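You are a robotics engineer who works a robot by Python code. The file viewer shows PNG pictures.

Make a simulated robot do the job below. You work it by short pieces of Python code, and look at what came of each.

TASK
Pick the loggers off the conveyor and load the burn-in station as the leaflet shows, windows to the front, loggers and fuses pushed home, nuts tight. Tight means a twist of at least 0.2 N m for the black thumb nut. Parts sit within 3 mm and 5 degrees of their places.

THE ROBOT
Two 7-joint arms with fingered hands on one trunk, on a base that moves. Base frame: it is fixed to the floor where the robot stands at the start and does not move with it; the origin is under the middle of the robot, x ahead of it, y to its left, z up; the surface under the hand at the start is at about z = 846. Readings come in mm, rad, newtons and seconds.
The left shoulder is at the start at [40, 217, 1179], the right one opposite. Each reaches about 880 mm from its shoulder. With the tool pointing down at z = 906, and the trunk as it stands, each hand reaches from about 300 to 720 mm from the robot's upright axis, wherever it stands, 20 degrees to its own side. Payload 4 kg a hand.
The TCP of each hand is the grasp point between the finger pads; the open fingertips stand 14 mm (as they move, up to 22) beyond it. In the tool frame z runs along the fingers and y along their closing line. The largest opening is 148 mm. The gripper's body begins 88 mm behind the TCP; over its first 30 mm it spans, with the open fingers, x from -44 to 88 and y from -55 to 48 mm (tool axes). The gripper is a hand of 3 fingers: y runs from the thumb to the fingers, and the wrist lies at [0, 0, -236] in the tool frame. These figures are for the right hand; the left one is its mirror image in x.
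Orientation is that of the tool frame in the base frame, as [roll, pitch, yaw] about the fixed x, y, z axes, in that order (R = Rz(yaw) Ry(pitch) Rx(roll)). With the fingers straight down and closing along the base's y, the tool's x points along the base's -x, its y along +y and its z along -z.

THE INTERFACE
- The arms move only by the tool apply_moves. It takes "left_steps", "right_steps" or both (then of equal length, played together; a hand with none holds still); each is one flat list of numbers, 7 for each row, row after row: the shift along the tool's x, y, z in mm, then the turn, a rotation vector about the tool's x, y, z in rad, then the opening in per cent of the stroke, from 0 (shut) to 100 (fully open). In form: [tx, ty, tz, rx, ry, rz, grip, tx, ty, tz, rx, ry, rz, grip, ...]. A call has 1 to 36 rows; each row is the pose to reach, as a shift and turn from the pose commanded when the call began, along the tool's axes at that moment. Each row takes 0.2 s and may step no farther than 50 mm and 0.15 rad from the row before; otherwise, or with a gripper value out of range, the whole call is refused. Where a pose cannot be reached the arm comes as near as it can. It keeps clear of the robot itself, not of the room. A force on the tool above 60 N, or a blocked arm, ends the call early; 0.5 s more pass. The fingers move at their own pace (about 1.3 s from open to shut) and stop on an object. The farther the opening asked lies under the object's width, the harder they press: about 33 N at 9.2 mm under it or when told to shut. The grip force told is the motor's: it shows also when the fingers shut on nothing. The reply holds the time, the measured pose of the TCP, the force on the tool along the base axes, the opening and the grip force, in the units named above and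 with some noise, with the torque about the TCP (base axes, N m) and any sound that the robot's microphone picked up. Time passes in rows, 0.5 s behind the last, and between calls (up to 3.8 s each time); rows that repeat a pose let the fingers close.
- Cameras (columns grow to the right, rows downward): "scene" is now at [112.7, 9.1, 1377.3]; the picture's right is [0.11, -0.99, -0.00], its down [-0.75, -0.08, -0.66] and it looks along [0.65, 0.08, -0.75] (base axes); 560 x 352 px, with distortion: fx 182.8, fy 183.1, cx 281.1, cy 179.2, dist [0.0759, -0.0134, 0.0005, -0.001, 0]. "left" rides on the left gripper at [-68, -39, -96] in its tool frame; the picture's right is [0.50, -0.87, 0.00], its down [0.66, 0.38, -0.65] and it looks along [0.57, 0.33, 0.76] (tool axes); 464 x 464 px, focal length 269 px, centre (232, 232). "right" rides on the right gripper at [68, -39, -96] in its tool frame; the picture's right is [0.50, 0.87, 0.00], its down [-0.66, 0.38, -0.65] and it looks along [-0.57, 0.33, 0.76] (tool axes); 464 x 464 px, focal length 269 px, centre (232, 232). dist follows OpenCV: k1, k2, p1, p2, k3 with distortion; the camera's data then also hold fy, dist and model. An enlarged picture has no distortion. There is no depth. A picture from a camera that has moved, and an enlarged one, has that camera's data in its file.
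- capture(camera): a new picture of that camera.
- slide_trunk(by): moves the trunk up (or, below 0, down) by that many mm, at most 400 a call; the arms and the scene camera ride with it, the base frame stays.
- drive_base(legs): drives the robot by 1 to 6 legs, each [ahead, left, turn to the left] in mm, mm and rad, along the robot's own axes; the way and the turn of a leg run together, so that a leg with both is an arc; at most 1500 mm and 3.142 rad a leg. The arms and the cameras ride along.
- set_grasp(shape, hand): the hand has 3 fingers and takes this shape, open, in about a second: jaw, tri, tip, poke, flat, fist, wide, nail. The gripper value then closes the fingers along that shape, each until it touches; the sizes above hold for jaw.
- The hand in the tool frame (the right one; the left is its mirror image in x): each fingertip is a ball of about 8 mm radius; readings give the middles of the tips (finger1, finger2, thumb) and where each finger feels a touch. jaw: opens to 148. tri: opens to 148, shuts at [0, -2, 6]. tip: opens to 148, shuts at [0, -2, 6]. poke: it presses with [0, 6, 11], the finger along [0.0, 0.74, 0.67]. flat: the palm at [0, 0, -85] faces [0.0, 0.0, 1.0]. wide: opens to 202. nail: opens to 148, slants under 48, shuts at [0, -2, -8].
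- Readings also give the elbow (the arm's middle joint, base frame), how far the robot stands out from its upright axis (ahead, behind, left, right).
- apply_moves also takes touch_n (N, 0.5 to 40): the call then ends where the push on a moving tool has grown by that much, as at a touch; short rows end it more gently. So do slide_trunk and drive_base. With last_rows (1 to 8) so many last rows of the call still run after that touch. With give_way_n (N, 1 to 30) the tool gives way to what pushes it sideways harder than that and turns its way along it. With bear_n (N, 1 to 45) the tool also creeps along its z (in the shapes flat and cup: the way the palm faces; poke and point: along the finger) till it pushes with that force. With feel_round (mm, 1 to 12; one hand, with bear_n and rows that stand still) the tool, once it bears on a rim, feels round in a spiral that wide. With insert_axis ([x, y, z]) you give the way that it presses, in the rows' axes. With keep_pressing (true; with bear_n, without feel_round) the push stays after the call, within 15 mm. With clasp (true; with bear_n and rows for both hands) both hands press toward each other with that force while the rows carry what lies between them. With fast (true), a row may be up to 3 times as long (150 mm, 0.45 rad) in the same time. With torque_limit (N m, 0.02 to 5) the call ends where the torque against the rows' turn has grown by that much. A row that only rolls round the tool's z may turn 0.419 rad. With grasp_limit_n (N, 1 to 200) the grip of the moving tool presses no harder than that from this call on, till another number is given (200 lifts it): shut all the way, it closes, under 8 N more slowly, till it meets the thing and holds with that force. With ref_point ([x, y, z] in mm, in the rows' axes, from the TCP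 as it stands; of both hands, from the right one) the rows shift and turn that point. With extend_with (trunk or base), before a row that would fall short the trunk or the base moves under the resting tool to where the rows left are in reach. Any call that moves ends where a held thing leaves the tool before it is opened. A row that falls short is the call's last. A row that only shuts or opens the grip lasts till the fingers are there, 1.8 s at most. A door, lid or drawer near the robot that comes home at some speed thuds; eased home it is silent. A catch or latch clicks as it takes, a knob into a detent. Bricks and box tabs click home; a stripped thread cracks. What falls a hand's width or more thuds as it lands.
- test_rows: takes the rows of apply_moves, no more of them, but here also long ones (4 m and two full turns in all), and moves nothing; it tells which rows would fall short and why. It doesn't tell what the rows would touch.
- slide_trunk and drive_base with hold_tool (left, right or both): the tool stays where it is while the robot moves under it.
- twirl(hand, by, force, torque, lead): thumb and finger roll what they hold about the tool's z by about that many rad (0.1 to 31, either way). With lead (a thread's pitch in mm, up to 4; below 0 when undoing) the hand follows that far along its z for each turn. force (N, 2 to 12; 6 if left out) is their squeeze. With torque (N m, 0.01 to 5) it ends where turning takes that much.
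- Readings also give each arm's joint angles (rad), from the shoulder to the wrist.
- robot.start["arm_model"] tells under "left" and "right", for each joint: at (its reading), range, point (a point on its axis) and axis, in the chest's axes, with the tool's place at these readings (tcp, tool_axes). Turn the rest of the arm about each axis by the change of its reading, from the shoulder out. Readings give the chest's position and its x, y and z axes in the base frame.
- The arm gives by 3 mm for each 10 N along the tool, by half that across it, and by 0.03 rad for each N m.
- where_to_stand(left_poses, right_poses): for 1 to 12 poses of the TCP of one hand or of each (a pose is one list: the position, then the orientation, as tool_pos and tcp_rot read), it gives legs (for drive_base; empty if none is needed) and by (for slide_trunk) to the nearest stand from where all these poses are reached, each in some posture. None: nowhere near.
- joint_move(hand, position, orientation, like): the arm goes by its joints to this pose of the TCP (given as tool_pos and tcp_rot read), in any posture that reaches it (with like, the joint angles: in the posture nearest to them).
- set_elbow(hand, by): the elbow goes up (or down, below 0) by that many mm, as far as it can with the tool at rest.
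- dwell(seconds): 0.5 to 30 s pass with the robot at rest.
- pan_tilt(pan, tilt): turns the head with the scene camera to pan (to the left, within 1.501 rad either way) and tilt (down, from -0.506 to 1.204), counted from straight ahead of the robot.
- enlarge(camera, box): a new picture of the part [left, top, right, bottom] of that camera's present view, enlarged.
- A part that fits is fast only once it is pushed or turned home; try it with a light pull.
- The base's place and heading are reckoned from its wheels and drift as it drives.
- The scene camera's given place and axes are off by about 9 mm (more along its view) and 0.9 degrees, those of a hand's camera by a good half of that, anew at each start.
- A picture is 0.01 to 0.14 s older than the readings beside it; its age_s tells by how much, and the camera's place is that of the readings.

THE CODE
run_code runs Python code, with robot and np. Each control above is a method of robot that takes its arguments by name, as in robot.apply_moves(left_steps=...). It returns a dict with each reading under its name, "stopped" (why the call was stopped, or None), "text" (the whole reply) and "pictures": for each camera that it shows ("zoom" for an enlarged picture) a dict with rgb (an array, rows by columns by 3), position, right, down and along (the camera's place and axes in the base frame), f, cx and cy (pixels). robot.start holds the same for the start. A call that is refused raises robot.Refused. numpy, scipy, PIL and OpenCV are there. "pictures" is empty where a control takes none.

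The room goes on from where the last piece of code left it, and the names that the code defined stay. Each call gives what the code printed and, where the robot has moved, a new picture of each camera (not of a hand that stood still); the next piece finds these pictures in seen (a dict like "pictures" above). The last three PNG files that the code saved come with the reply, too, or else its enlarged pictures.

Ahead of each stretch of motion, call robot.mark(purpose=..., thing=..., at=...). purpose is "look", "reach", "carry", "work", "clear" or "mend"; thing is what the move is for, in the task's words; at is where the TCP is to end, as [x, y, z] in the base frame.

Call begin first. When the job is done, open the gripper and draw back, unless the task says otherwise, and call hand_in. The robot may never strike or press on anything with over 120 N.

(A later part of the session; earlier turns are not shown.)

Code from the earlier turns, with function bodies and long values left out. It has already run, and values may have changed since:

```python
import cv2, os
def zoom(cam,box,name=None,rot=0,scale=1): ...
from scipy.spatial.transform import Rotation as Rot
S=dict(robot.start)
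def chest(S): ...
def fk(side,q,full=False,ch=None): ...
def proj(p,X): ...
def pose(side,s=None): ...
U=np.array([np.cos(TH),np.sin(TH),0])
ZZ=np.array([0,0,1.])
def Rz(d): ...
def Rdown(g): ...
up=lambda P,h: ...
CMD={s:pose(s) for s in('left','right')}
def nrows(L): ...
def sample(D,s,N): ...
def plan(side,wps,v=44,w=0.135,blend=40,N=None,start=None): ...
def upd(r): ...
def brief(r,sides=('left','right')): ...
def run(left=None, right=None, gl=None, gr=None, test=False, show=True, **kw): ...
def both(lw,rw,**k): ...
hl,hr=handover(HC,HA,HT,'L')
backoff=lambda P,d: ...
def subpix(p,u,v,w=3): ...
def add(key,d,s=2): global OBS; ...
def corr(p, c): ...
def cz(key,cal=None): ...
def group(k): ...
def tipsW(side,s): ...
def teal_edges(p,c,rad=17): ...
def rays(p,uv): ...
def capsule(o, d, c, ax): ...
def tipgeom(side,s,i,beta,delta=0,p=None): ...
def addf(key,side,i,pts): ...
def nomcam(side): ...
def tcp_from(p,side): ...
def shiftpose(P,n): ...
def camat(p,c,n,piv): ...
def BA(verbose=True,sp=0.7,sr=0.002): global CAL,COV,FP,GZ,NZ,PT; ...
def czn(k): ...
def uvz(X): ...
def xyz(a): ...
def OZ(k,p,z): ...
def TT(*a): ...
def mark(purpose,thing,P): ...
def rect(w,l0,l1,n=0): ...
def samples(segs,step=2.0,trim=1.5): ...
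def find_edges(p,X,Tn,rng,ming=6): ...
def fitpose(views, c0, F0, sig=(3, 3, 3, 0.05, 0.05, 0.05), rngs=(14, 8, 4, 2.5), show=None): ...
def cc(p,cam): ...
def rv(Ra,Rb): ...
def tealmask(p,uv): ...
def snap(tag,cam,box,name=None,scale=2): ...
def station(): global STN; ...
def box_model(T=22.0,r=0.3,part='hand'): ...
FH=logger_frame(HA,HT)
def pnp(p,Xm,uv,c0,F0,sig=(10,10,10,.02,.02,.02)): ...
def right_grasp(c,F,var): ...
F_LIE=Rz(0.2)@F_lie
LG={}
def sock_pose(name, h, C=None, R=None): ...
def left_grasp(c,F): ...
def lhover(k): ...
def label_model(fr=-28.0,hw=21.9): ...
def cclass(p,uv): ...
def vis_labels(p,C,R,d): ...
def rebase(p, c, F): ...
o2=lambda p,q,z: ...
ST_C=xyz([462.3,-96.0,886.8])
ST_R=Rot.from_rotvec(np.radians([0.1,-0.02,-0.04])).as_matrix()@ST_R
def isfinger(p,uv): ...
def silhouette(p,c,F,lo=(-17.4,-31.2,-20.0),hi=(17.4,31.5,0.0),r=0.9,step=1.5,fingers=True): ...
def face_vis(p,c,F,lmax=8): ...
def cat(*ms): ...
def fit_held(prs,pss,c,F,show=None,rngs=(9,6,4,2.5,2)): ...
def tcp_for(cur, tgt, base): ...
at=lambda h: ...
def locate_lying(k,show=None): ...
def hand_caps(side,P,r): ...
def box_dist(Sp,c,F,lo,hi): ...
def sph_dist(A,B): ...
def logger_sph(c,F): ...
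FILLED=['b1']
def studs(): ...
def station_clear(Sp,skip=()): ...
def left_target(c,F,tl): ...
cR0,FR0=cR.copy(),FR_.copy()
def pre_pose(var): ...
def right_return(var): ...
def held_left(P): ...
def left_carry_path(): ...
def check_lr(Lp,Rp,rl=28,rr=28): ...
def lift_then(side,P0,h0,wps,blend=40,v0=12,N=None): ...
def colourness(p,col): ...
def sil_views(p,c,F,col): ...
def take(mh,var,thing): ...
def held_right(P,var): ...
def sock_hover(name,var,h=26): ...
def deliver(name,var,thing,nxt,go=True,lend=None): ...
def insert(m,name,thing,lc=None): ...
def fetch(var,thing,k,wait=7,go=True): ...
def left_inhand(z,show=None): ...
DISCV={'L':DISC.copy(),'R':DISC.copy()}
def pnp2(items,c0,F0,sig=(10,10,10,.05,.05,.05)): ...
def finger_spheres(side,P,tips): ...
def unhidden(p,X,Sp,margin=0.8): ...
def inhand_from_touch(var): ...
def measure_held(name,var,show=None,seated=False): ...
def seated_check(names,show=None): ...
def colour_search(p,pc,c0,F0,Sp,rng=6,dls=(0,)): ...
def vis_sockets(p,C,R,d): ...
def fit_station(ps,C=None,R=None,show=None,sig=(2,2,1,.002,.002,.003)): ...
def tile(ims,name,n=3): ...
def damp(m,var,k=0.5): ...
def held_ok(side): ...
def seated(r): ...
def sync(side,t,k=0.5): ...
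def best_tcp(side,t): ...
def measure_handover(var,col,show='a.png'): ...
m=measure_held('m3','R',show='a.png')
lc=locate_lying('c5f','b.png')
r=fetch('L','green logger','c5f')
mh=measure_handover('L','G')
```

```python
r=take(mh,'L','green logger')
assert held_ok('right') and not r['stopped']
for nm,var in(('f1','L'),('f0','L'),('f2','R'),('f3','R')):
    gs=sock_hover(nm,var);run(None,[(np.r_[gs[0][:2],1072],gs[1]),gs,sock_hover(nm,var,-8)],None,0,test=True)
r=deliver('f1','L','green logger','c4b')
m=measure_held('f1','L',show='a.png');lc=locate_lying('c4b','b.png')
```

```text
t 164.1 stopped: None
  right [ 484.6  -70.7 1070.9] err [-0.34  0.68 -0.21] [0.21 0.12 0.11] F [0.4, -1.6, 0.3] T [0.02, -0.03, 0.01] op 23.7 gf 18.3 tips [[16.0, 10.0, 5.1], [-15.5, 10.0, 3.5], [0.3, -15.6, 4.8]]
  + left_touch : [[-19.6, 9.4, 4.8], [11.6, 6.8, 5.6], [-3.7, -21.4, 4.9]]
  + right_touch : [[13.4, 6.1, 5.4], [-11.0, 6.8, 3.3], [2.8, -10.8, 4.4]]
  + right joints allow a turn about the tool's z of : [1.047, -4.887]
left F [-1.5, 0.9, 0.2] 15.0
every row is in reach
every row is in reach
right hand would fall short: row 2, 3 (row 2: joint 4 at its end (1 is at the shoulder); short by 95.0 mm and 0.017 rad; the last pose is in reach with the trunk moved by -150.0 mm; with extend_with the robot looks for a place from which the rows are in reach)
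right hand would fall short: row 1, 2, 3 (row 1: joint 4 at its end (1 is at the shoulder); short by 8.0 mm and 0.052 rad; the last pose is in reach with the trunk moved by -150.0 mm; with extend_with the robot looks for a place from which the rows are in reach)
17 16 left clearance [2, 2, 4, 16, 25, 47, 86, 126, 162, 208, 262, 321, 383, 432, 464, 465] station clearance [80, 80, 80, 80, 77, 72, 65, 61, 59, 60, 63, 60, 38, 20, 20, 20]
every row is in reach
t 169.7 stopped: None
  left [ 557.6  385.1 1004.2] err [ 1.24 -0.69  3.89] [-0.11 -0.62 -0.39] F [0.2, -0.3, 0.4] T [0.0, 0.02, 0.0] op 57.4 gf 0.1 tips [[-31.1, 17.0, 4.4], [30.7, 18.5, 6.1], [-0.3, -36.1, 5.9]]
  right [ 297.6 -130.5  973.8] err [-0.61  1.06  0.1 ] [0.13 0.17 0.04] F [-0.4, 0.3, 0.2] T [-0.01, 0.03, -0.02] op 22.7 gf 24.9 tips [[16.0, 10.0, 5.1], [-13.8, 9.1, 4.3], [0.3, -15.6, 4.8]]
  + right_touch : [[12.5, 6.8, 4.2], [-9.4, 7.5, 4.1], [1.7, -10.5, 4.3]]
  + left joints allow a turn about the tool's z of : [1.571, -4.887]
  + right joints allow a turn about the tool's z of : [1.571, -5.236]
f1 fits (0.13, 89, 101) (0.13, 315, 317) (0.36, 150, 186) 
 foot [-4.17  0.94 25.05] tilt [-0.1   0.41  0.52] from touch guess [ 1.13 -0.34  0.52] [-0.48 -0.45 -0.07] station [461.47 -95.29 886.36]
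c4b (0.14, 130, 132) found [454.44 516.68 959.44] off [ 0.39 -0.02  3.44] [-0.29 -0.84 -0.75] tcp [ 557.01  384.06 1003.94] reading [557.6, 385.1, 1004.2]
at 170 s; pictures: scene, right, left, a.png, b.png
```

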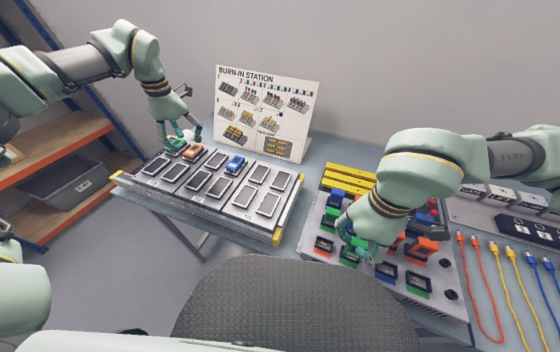

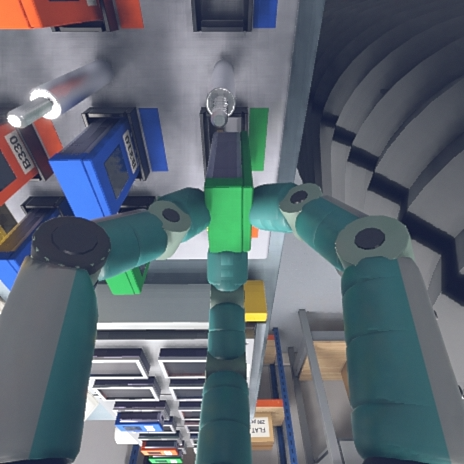

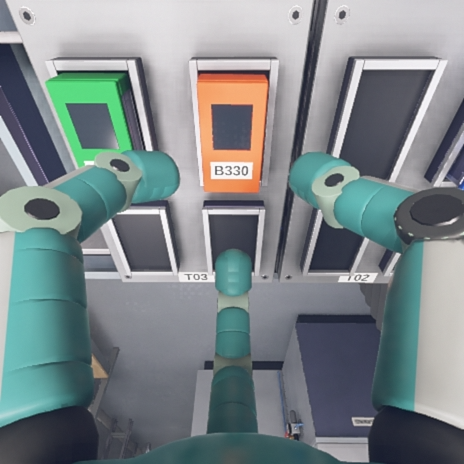

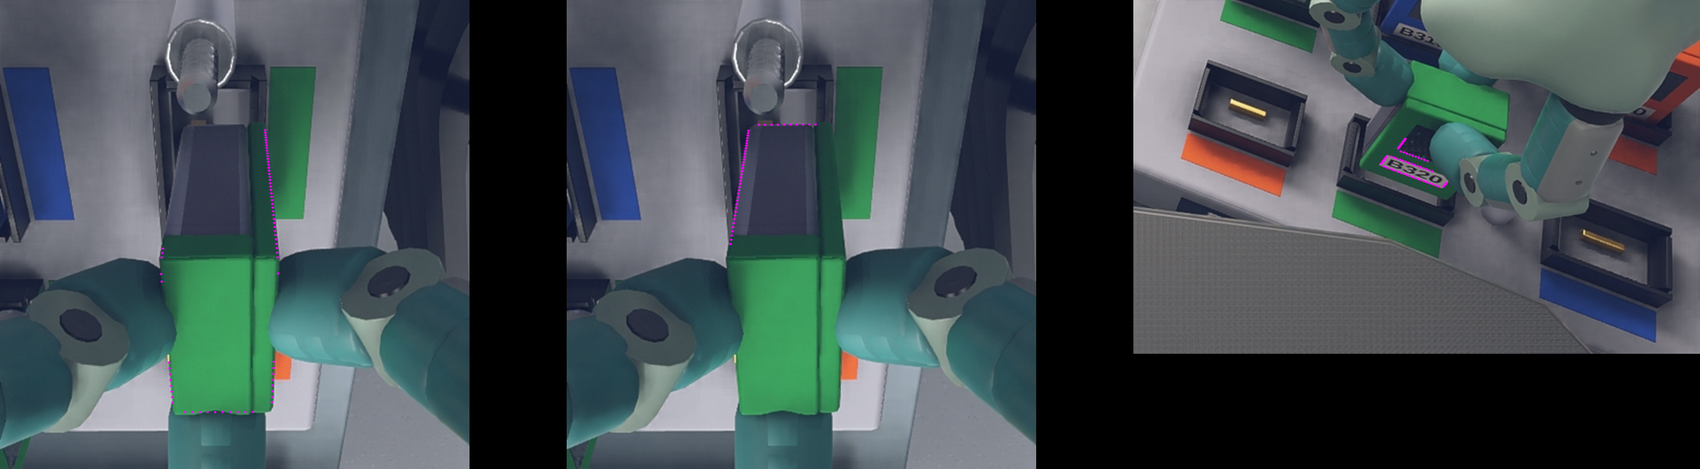

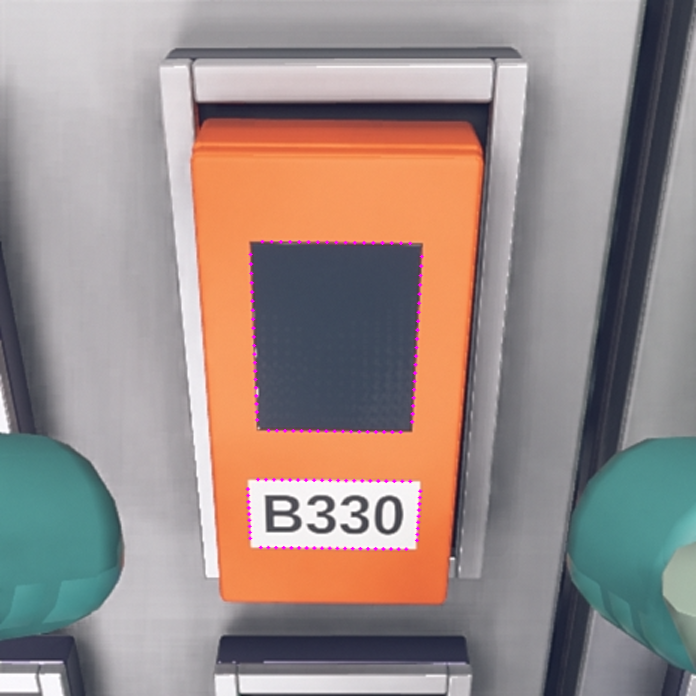

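```python
r=insert(damp(m,'L',.55),'f1','green logger',lc)
assert seated(r)
FILLED.append('f1')
r=fetch('L','orange logger','c4b')
mh=measure_handover('L','O');seated_check(['f1'],'b.png')
for j4 in(0.035,0.3,2.3,2.4,2.513):
    q=np.array(S['right_joint angles']);q[3]=j4;P_=fk('right',q,True)[2];print(j4,np.linalg.norm(P_[5]-P_[1]))
```

```text
t 172.7 stopped: stopped in row 12 (right hand): the force on the tool changed by as much as was asked; the commanded pose now lies on the row's line, as far along as the tool got
  left [555.  385.3 957.8] err [-0.21 -1.1   0.83] [ 0.18 -0.55 -0.1 ] F [-0.3, -0.2, -0.9] T [-0.03, 0.02, 0.03] op 39.7 gf 0.1 tips [[-26.4, 15.8, 5.0], [17.6, 9.6, 5.7], [0.4, -29.2, 6.5]]
  right [ 301.8 -131.6  949. ] err [0.64 1.12 9.04] [-0.   -0.08 -0.24] F [-1.1, 1.0, 1.1] T [-0.03, 0.01, 0.0] op 23.3 gf 25.2 tips [[15.9, 9.8, 4.2], [-14.0, 10.4, 4.0], [-0.4, -14.3, 4.3]]
  + right_touch : [[13.6, 7.0, 4.4], [-10.7, 6.7, 3.9], [2.0, -10.0, 3.3]]
  + left joints allow a turn about the tool's z of : [1.571, -4.712]
  + right joints allow a turn about the tool's z of : [1.571, -5.411]
  + heard : snap
  + stopped in row 12 (right hand) : the force on the tool changed by as much as was asked; the commanded pose now lies on the row's line, as far along as the tool got
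height of foot by the arm [0.62 1.16 0.54] heard snap
22 18 hands [232, 191, 156, 112, 73, 45, 28, 24] station [1, 1, 1, 1, 8, 20, 45, 69, 75] lying [21, 22, 26, 33, 60, 97, 74, 61, 58, 62, 86, 99, 99, 99, 99, 99]
every row is in reach
t 179.1 stopped: None
  left [ 457.3  -32.6 1042.3] err [-2.45 -0.36 -2.75] [ 0.26 -0.22 -0.05] F [0.6, -0.2, -0.3] T [0.0, 0.0, -0.03] op 37.1 gf 10.8 tips [[-24.3, 14.5, 4.8], [14.1, 8.2, 4.8], [-0.3, -26.4, 4.6]]
  right [ 496.6  -93.6 1096.5] err [-1.67 -1.09 -0.48] [-0.34 -0.01 -0.22] F [-0.6, -0.5, -0.6] T [0.02, -0.03, 0.02] op 40.9 gf 0.0 tips [[24.8, 14.3, 6.2], [-24.3, 14.2, 5.6], [0.1, -28.3, 5.4]]
  + left_touch : [[-20.7, 9.0, 5.2], [8.5, 5.1, 5.5], [-3.5, -23.2, 4.9]]
  + left joints allow a turn about the tool's z of : [3.665, -4.363]
  + right joints allow a turn about the tool's z of : [1.222, -4.712]
left sees (0.12, 132, 132) in hand [ 1.06 23.63  0.94] [-0.95  0.39 -0.79] world [ 465.44  -46.9  1059.26]
right sees 96 shift from guess [ 2.   -0.01 -0.01] from usual [ 0.27  0.38 -5.03] from right tcp [ -3.35 -62.73   7.8 ]
f1 (0.1, 80, 100) off [-0.    0.16  0.1 ] [-0.07  1.01  0.28]
0.035 643.9304437865585
0.3 644.8715464709275
2.3 327.40835879067646
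2.4 300.3021824213075
2.513 269.13191117511207
at 179 s; pictures: scene, right, left, a.png, b.png
```

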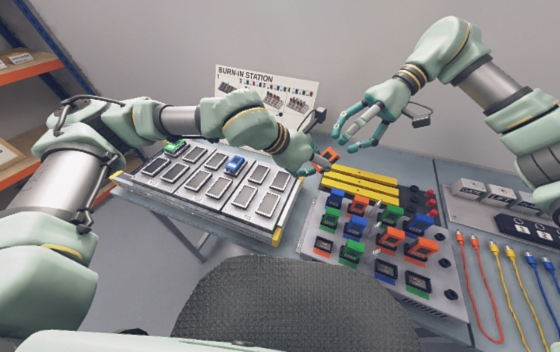

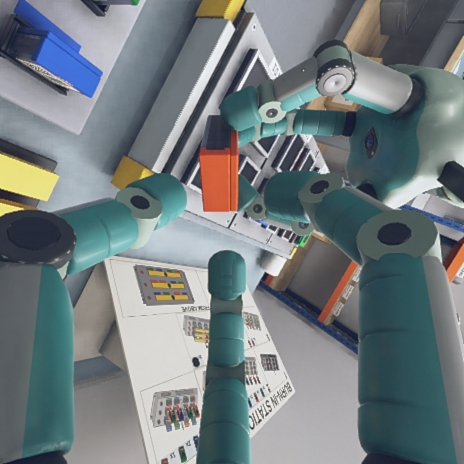

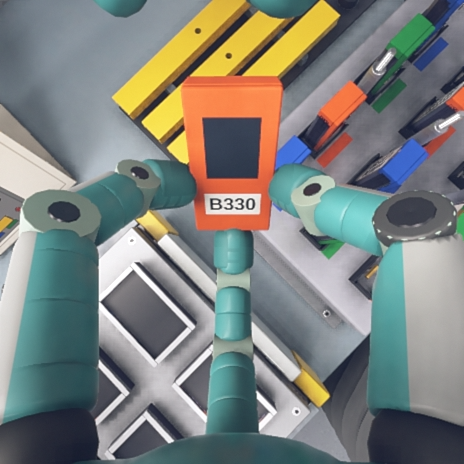

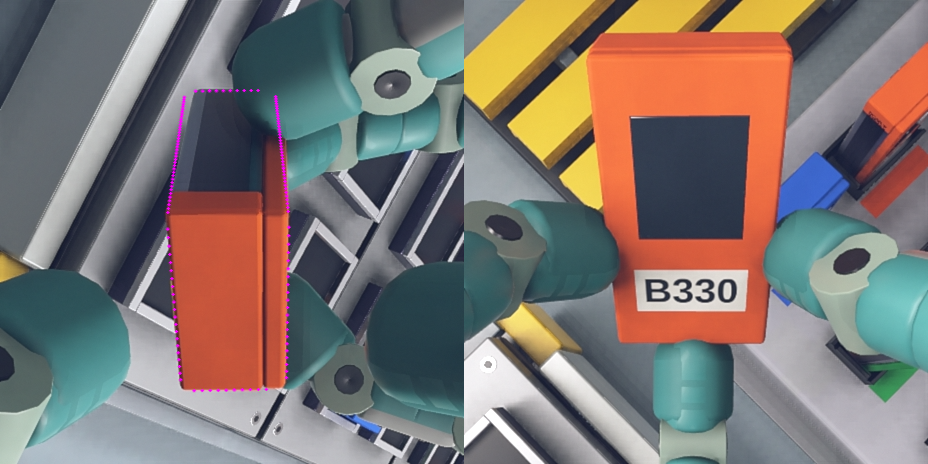

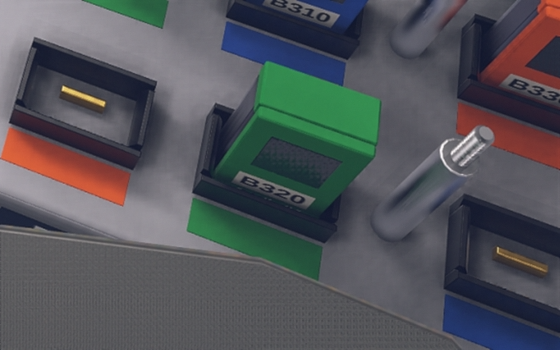

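```python
r=take(mh,'L','orange logger')
assert held_ok('right') and not r['stopped']
r=deliver('f0','L','orange logger','c2b')
m=measure_held('f0','L',show='a.png');lc=locate_lying('c2b','b.png')
```

```text
t 181.7 stopped: None
  right [ 487.1  -73.4 1069. ] err [ 0.43 -0.57 -1.11] [0.4  0.01 0.01] F [0.2, 0.5, -0.4] T [-0.03, 0.02, -0.01] op 22.6 gf 18.3 tips [[13.8, 9.2, 5.0], [-15.4, 7.8, 4.6], [-0.3, -17.8, 5.2]]
  + left_touch : [[-21.9, 7.5, 3.9], [7.0, 4.1, 5.4], [-3.2, -21.4, 4.8]]
  + right_touch : [[11.6, 5.5, 5.1], [-11.6, 6.4, 4.5], [2.4, -13.3, 4.6]]
  + right joints allow a turn about the tool's z of : [1.571, -4.712]
left F [0.5, -1.0, 0.5] 10.5
16 16 left clearance [2, 2, 5, 18, 26, 37, 54, 70, 78, 100, 135, 177, 223, 251, 254, 254] station clearance [79, 79, 79, 79, 77, 74, 66, 61, 59, 59, 62, 68, 55, 31, 31, 31]
every row is in reach
t 186.9 stopped: None
  left [ 513.4  225.6 1001.4] err [-1.32 -0.03  1.09] [ 0.14 -0.38 -0.1 ] F [-0.4, -0.5, 0.8] T [0.0, -0.01, -0.02] op 54.6 gf 0.0 tips [[-30.4, 17.8, 6.0], [30.9, 17.4, 5.8], [0.1, -35.5, 6.2]]
  right [314.  -69.  972.9] err [-1.   -1.27 -0.92] [-0.08 -0.13  0.32] F [-0.1, -0.6, -1.0] T [-0.01, 0.03, 0.02] op 22.9 gf 25.3 tips [[15.0, 7.9, 5.5], [-13.0, 8.3, 4.4], [0.2, -17.3, 3.8]]
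  + right_touch : [[12.2, 4.1, 5.2], [-9.3, 5.6, 4.6], [2.1, -13.1, 4.3]]
  + left joints allow a turn about the tool's z of : [2.094, -4.363]
  + right joints allow a turn about the tool's z of : [1.571, -5.236]
f0 fits (0.17, 76, 79) (0.12, 230, 231) (0.29, 139, 175) 
 foot [-1.85 -2.17 26.28] tilt [0.27 0.25 1.58] from touch guess [-0.22  1.32  0.66] [-0.37 -1.39  1.09] station [461.93 -95.42 886.37]
c2b (0.12, 130, 132) found [457.62 351.59 958.5 ] off [2.34 0.37 2.49] [-0.32 -0.98  0.06] tcp [513.61 225.21 999.69] reading [513.4, 225.6, 1001.4]
at 187 s; pictures: scene, right, left, a.png, b.png
```

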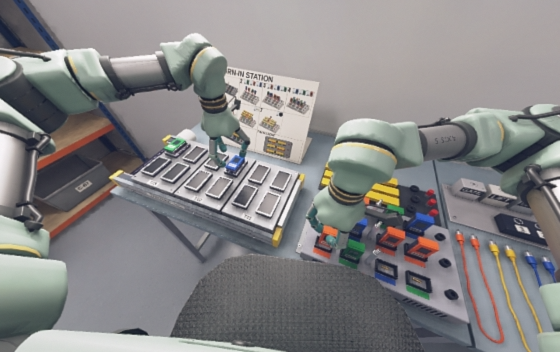

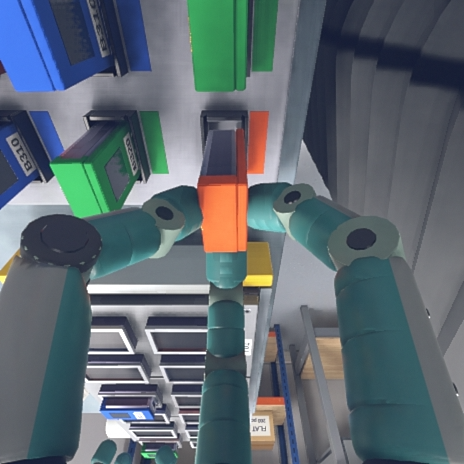

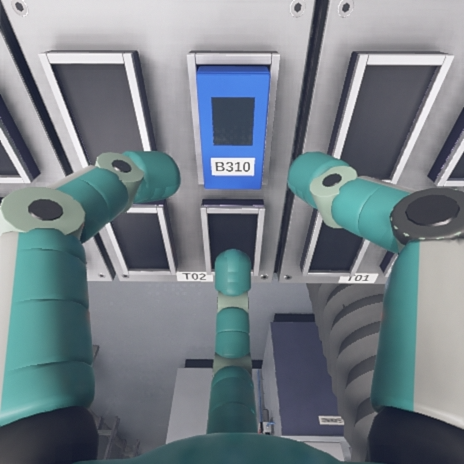

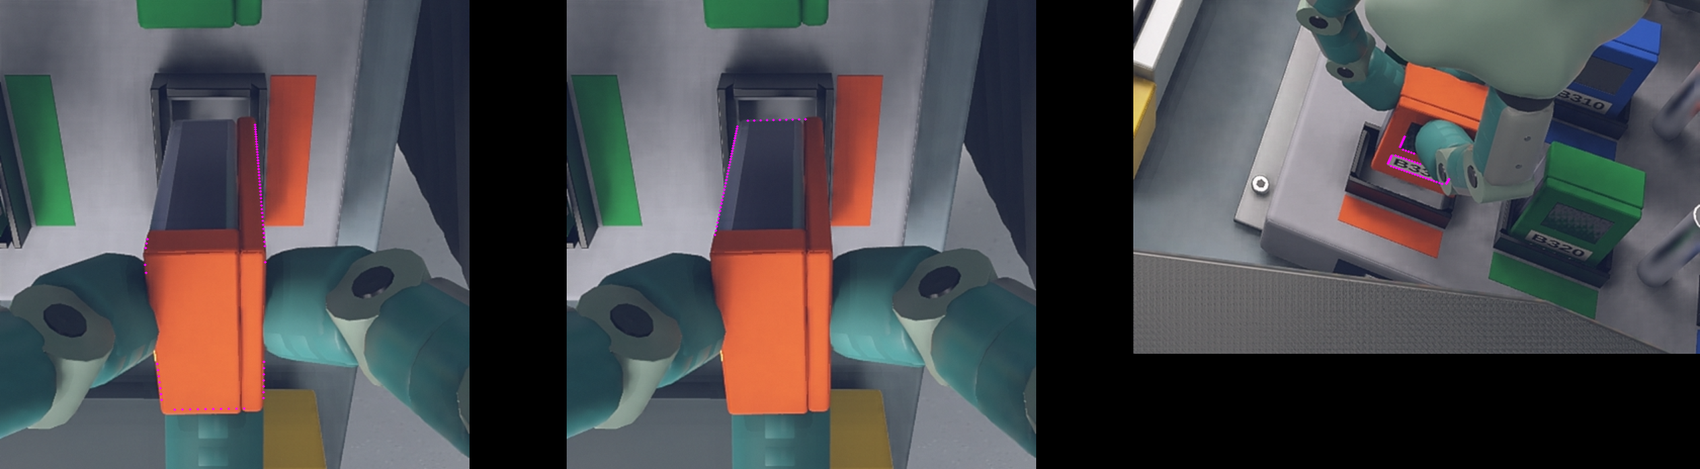

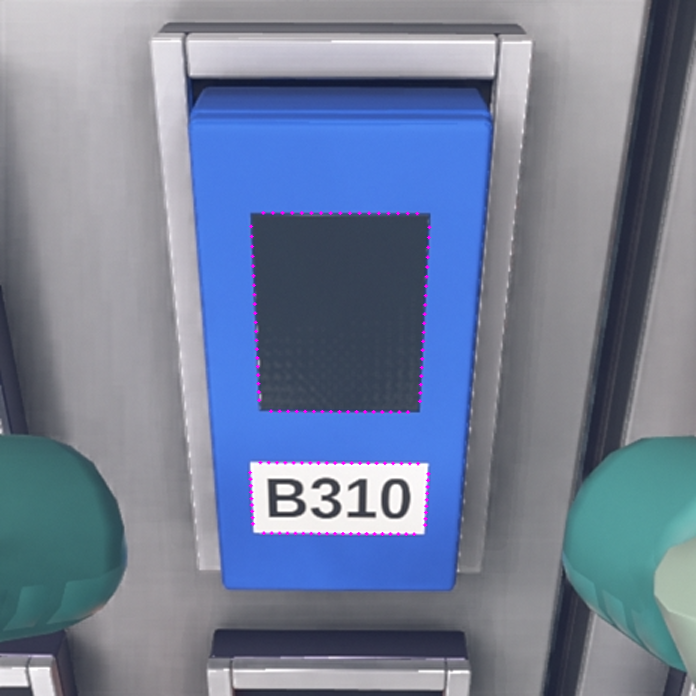

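```python
r=insert(damp(m,'L',.6),'f0','orange logger',lc)
assert seated(r)
FILLED.append('f0')
r=fetch('R','blue logger','c2b')
mh=measure_handover('R','B');seated_check(['f0'],'b.png')
pts=dict(f2=(sock_hover('f2','R',0)[0],'r'),f3=(sock_hover('f3','R',0)[0],'r'),fuseF=(xyz([322,-262,918]),'r'),nutF=(xyz([322,-96,975]),'r'),nutF2=(xyz([322,-96,945]),'r'),bar3=(xyz([650,-55,876]),'r'),nut3=(xyz([656,-235,866]),'r'),fuse3=(xyz([650,-275,880]),'r'),c5b=(left_grasp(LG['c5b'],F_LIE)[0],'l'),bar3L=(xyz([650,50,876]),'l'),bar1Lf=(xyz([322,10,960]),'l'))
for bx,by,bz in((-45,40,0),(-50,20,0),(-40,30,40),(-45,0,0),(-30,30,80)):
    print(bx,by,bz,{k:int(np.linalg.norm(p_+236*ZZ-[45+bx,(217 if s=='l' else -217)+by,1178+bz])) for k,(p_,s) in pts.items()})
```

```text
t 189.8 stopped: stopped in row 12 (right hand): the force on the tool changed by as much as was asked; the commanded pose now lies on the row's line, as far along as the tool got
  left [515.1 224.  954.8] err [ 0.   -1.54 -1.95] [ 0.14 -0.38 -0.16] F [0.2, 0.1, 0.7] T [0.0, 0.01, 0.01] op 38.0 gf 2.5 tips [[-25.8, 15.4, 5.9], [18.7, 11.0, 6.2], [-0.2, -27.5, 5.2]]
  right [316.7 -66.1 946.8] err [-0.03  0.03  8.05] [ 0.19  0.26 -0.07] F [-2.1, 1.4, 2.6] T [-0.03, 0.02, -0.02] op 23.8 gf 24.9 tips [[15.0, 7.9, 5.5], [-13.0, 8.3, 4.4], [0.2, -17.3, 3.8]]
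  + left_touch : [[-22.6, 10.5, 6.5], [12.6, 6.7, 6.1], [-3.0, -21.5, 6.3]]
  + right_touch : [[11.9, 5.4, 4.6], [-8.3, 5.5, 4.3], [1.0, -12.9, 4.7]]
  + left joints allow a turn about the tool's z of : [2.094, -4.363]
  + right joints allow a turn about the tool's z of : [1.396, -5.411]
  + heard : snap
  + stopped in row 12 (right hand) : the force on the tool changed by as much as was asked; the commanded pose now lies on the row's line, as far along as the tool got
height of foot by the arm [-0.    0.16 -0.45] heard snap
21 18 hands [137, 110, 91, 79, 56, 36, 27, 23] station [4, 4, 4, 4, 8, 16, 37, 64, 75] lying [99, 99, 99, 99, 99, 99, 99, 99, 99, 99, 99, 99, 99, 99, 99]
every row is in reach
t 196.3 stopped: None
  left [ 459.8  -36.2 1044.5] err [ 0.05 -3.96 -0.55] [ 0.01 -0.37 -0.24] F [-0.7, 0.3, -0.4] T [-0.01, 0.02, 0.04] op 36.6 gf 15.0 tips [[-24.1, 14.7, 4.9], [16.3, 10.1, 4.6], [-0.5, -23.5, 5.0]]
  right [ 491.3  -98.  1096.9] err [ 1.15 -0.75 -0.1 ] [ 0.07 -0.01 -0.22] F [0.1, 0.0, 0.6] T [0.02, 0.0, -0.03] op 39.8 gf 0.1 tips [[24.3, 13.7, 6.4], [-23.1, 12.7, 6.2], [-0.1, -27.3, 5.9]]
  + left_touch : [[-22.5, 9.8, 4.5], [12.4, 7.4, 4.6], [-2.8, -20.0, 5.1]]
  + left joints allow a turn about the tool's z of : [3.665, -4.363]
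  + right joints allow a turn about the tool's z of : [2.269, -3.665]
left sees (0.11, 132, 132) in hand [ 2.18 20.43  3.2 ] [-1.13  0.19  0.89] world [ 467.02  -42.96 1061.32]
right sees 83 shift from guess [-0.  0. -1.] from usual [ 2.93 -0.29 -5.03] from right tcp [  5.97 -64.03   8.06]
f0 (0.05, 77, 100) off [-0.    0.32  0.17] [-0.15  0.94 -0.07]
-45 40 0 {'f2': 278, 'f3': 279, 'fuseF': 291, 'nutF': 288, 'nutF2': 286, 'bar3': 618, 'nut3': 618, 'fuse3': 616, 'c5b': 611, 'bar3L': 746, 'bar1Lf': 456}
-50 20 0 {'f2': 280, 'f3': 277, 'fuseF': 285, 'nutF': 293, 'nutF2': 291, 'bar3': 622, 'nut3': 616, 'fuse3': 612, 'c5b': 622, 'bar3L': 740, 'bar1Lf': 445}
-40 30 40 {'f2': 273, 'f3': 273, 'fuseF': 288, 'nutF': 281, 'nutF2': 283, 'bar3': 618, 'nut3': 616, 'fuse3': 612, 'c5b': 610, 'bar3L': 741, 'bar1Lf': 445}
-45 0 0 {'f2': 274, 'f3': 266, 'fuseF': 272, 'nutF': 290, 'nutF2': 289, 'bar3': 617, 'nut3': 605, 'fuse3': 600, 'c5b': 625, 'bar3L': 726, 'bar1Lf': 427}
-30 30 80 {'f2': 272, 'f3': 272, 'fuseF': 291, 'nutF': 275, 'nutF2': 282, 'bar3': 617, 'nut3': 616, 'fuse3': 611, 'c5b': 603, 'bar3L': 739, 'bar1Lf': 442}
at 196 s; pictures: scene, right, left, a.png, b.png
```

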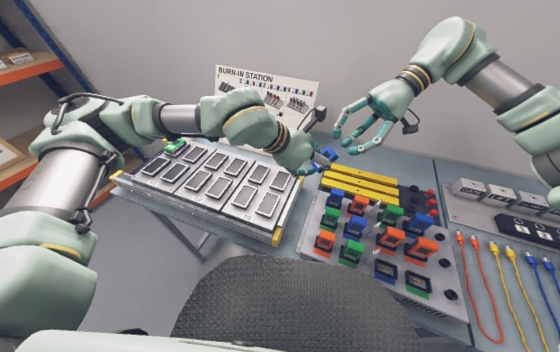

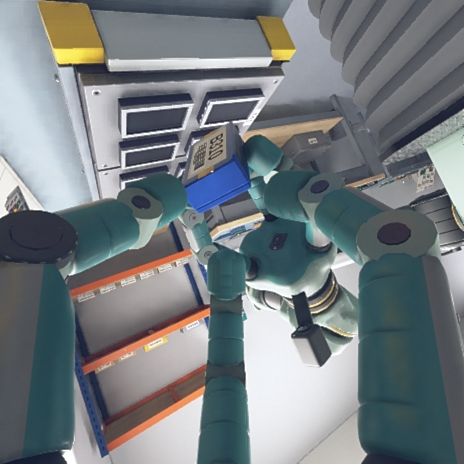

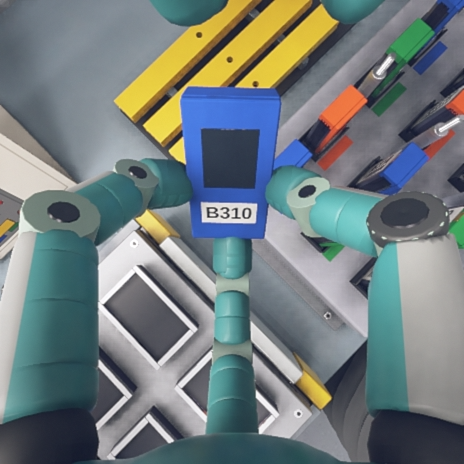

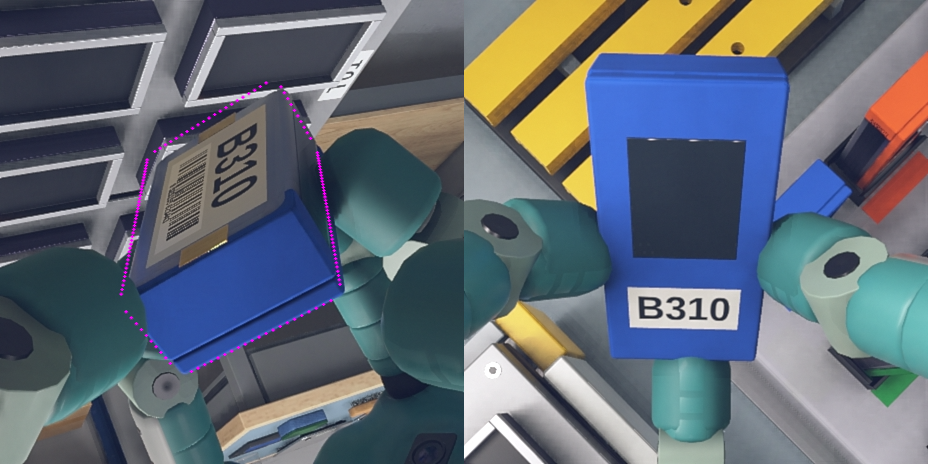

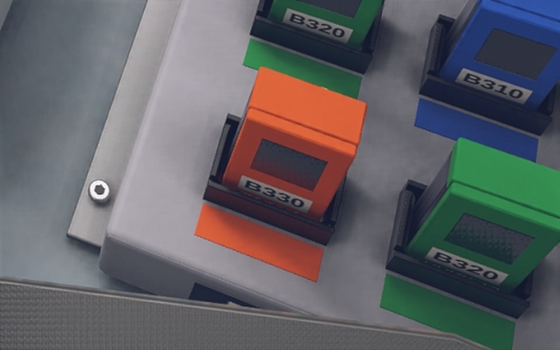

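```python
r=take(mh,'R','blue logger')
assert held_ok('right') and not r['stopped']
sh=lambda P,d:(P[0]-np.array(d,float),P[1])
d=[-50,38,0]
for nm,var in(('f2','R'),('f3','R')):
    gs=sock_hover(nm,var);run(None,[sh(x,d) for x in[(np.r_[gs[0][:2],1072],gs[1]),gs,sock_hover(nm,var,-8)]],None,0,test=True)
for k in('fuseF','nutF','bar3','nut3','fuse3'):
    P=(pts[k][0],Rdown(75));run(None,[sh(x,d) for x in[(np.r_[P[0][:2],1020],P[1]),P]],None,0,test=True)
run([sh(x,d) for x in[up(lhover('c5b'),60),left_grasp(LG['c5b'],F_LIE)]],None,0,None,test=True)
```

```text
t 199.1 stopped: None
  right [ 480.5  -76.2 1068.8] err [ 0.56  0.18 -0.89] [ 0.42  0.29 -0.03] F [-2.5, 0.3, -0.3] T [-0.01, 0.02, 0.01] op 19.8 gf 24.9 tips [[15.0, 7.7, 5.1], [-16.0, 9.3, 5.2], [0.6, -13.8, 4.7]]
  + left_touch : [[-21.8, 10.8, 5.1], [11.5, 6.8, 6.1], [-2.3, -20.7, 4.6]]
  + right_touch : [[10.7, 6.0, 5.2], [-13.4, 6.2, 5.0], [-1.9, -9.9, 5.1]]
  + right joints allow a turn about the tool's z of : [2.094, -3.84]
left F [2.0, -0.3, 0.8] 14.9
every row is in reach
every row is in reach
every row is in reach
every row is in reach
every row is in reach
every row is in reach
every row is in reach
every row is in reach
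at 199 s; pictures: scene, right
```

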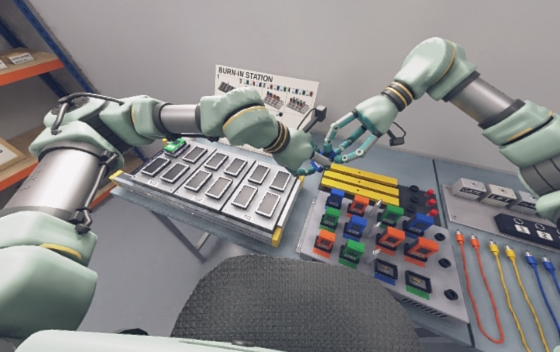

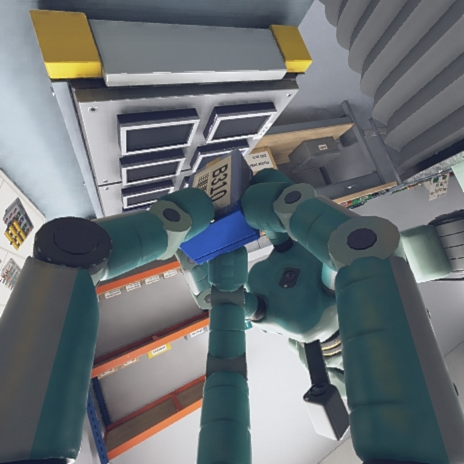

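```python
def scene_station(C=None,R=None,show=None):
    p0=cc(robot.capture(camera='scene')['pictures']['scene'],'s');C=ST_C if C is None else C;R=ST_R if R is None else R
    uv=proj(p0,C+np.array([[20,135,0],[20,-190,0],[-175,135,0],[-175,-190,0]])@R.T);lo=uv.min(0);hi=uv.max(0)
    z=zoom('scene',[lo[0],lo[1],hi[0],hi[1]]);return fit_station([cc(z,'s')],C,R,show=show),z
(sb,Rb_,q),_=scene_station(ST_C+1.5*U);print(q,uvz(sb),rv(Rb_,ST_R))
b0=np.array(S['robot x, y, heading'])
robot.mark(purpose='carry',thing='blue logger',at=[float(x) for x in CMD['right'][0]+[-50,38,0]])
r=robot.drive_base(legs=[[-50,38,0]]);upd(r);print(r['stopped'],r.get('heard'));b1=np.array(S['robot x, y, heading']);print(b0,b1,S['right_tool_pos'],S['left_tool_pos'],S['right_touch'])
Rd=Rz(np.degrees(b1[2]-b0[2]));mv=lambda P:(Rd@(P[0]-np.r_[b0[:2],0])+np.r_[b1[:2],0],Rd@P[1])
for s in CMD: CMD[s]=mv(CMD[s])
hl=mv(hl);cR0,FR0=mv((cR0,FR0));FH=Rd@FH
(sa,Ra_,q),_=scene_station(ST_C+1.5*U,show='a.png');print(q,uvz(sa),rv(Ra_,ST_R),'drift',sa-sb,rv(Ra_,Rb_))
```

```text
(0.13, 207, 209) [464.27 -95.76 886.58] [-0.01 -0.04 -0.05]
None None
[-0.7  1.   0. ] [-49.9   38.1   -0.01] [432.4, -38.0, 1068.0] [413.7, 3.7, 1042.2] [[9.9, 5.8, 5.4], [-13.2, 5.8, 5.1], [-2.2, -9.4, 4.7]]
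(0.13, 240, 240) [464.72 -95.59 886.56] [ 0.01 -0.04 -0.02] drift [ 0.48  0.05 -0.02] [ 0.02 -0.    0.02]
at 201 s; pictures: scene, right, left, a.png
```

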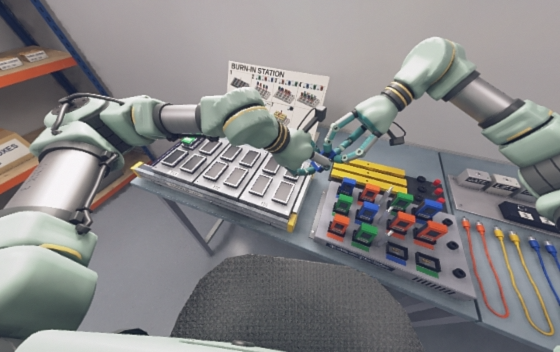

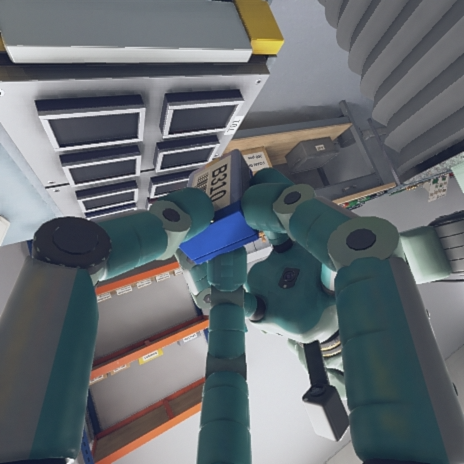

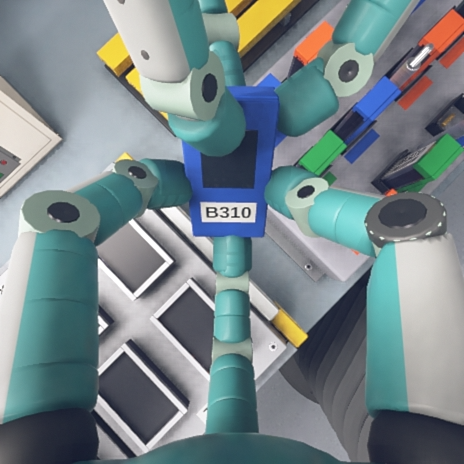

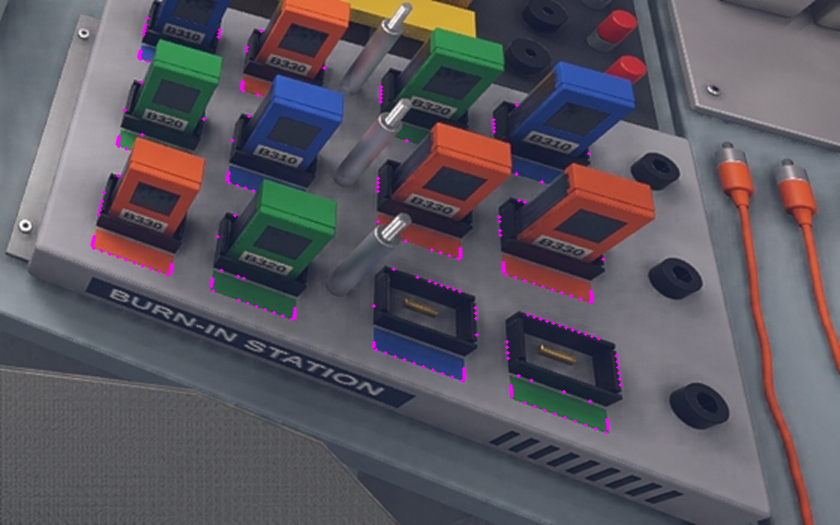

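```python
_zoom=zoom;SBOX=[310,178,475,290]
def zoom(cam,box,name=None,rot=0,scale=1):
    if cam=='scene' and list(box)==[300,175,450,305]: box=SBOX
    W_,H_=(560,352) if cam=='scene' else (464,464)
    box=[max(0,box[0]),max(0,box[1]),min(W_,box[2]),min(H_,box[3])]
    return _zoom(cam,box,name,rot,scale)
for s in CMD: print(s,pose(s)[0]-CMD[s][0],rv(pose(s)[1],CMD[s][1]))
r=deliver('f2','R','blue logger','c5b')
m=measure_held('f2','R',show='a.png');lc=locate_lying('c5b','b.png')
```

```text
left [ 3.36  1.6  -2.85] [ 0.05 -0.14  0.29]
right [ 2.13  4.16 -1.69] [0.27 0.21 0.47]
19 17 left clearance [3, 3, 6, 18, 34, 58, 104, 156, 213, 275, 341, 405, 467, 526, 567, 609, 639] station clearance [92, 92, 92, 92, 85, 72, 64, 63, 63, 63, 51, 45, 44, 32, 20, 20, 20]
every row is in reach
t 207.1 stopped: None
  left [576.7 463.6 996.1] err [ 0.17  4.39 -4.2 ] [-0.09 -0.44  0.13] F [0.6, -0.6, 0.1] T [0.0, 0.02, 0.0] op 55.0 gf 0.1 tips [[-30.5, 18.1, 5.3], [30.7, 18.2, 6.6], [0.1, -35.8, 6.5]]
  right [ 277.  -217.3  971.8] err [ 2.66  4.97 -1.73] [0.09 0.4  0.31] F [0.2, -0.7, -0.7] T [0.01, 0.0, -0.01] op 20.9 gf 24.9 tips [[12.8, 7.8, 5.1], [-16.0, 9.3, 5.2], [-0.1, -14.8, 4.3]]
  + right_touch : [[8.8, 5.7, 4.6], [-14.2, 5.9, 5.0], [-2.0, -10.9, 4.1]]
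  + left joints allow a turn about the tool's z of : [1.222, -5.061]
  + right joints allow a turn about the tool's z of : [3.142, -3.491]
f2 fits (0.12, 222, 222) (0.13, 336, 340) (0.31, 109, 141) 
 foot [-2.22  8.24 26.23] tilt [ 0.65  1.2  -1.79] from touch guess [1.07 1.09 0.36] [-1.11  2.19  0.57] station [462.6  -96.32 887.18]
c5b (0.16, 132, 132) found [456.6  594.03 960.11] off [2.07 1.19 4.11] [-0.33 -1.16 -0.32] tcp [577.53 463.8  997.61] reading [576.7, 463.6, 996.1]
at 207 s; pictures: scene, right, left, a.png, b.png
```

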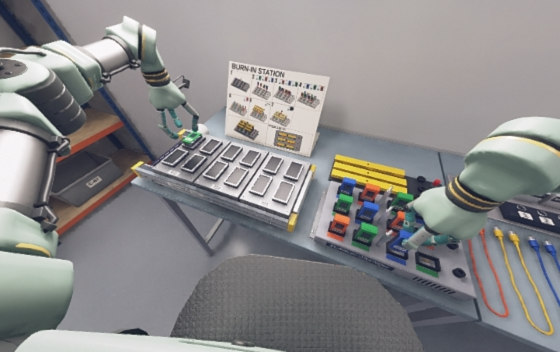

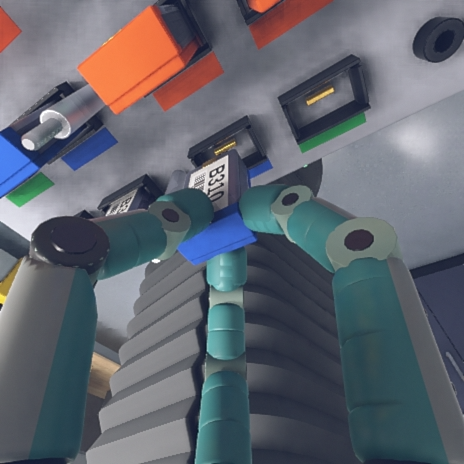

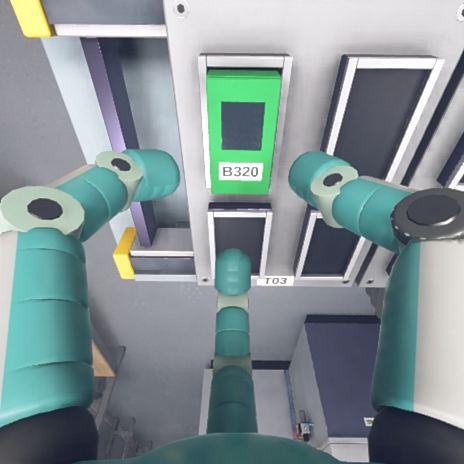

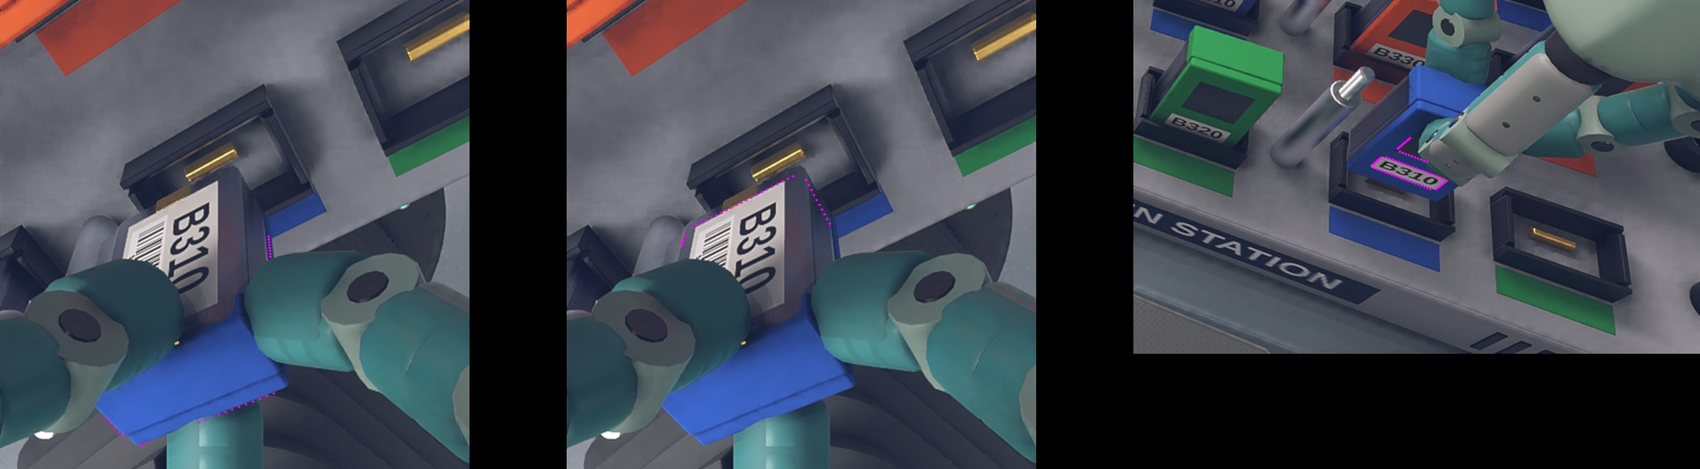

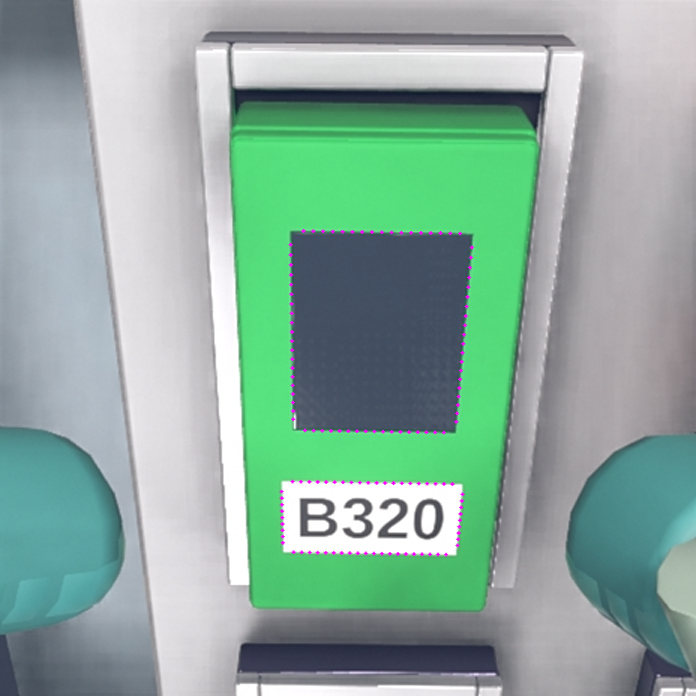

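```python
zr=zoom('right',[165,135,275,275],'a.png',0,2);zs=zoom('scene',[376,218,426,262],'b.png',0,2);zs2=zoom('scene',SBOX)
```

```text
at 207 s; pictures: a.png, b.png
```

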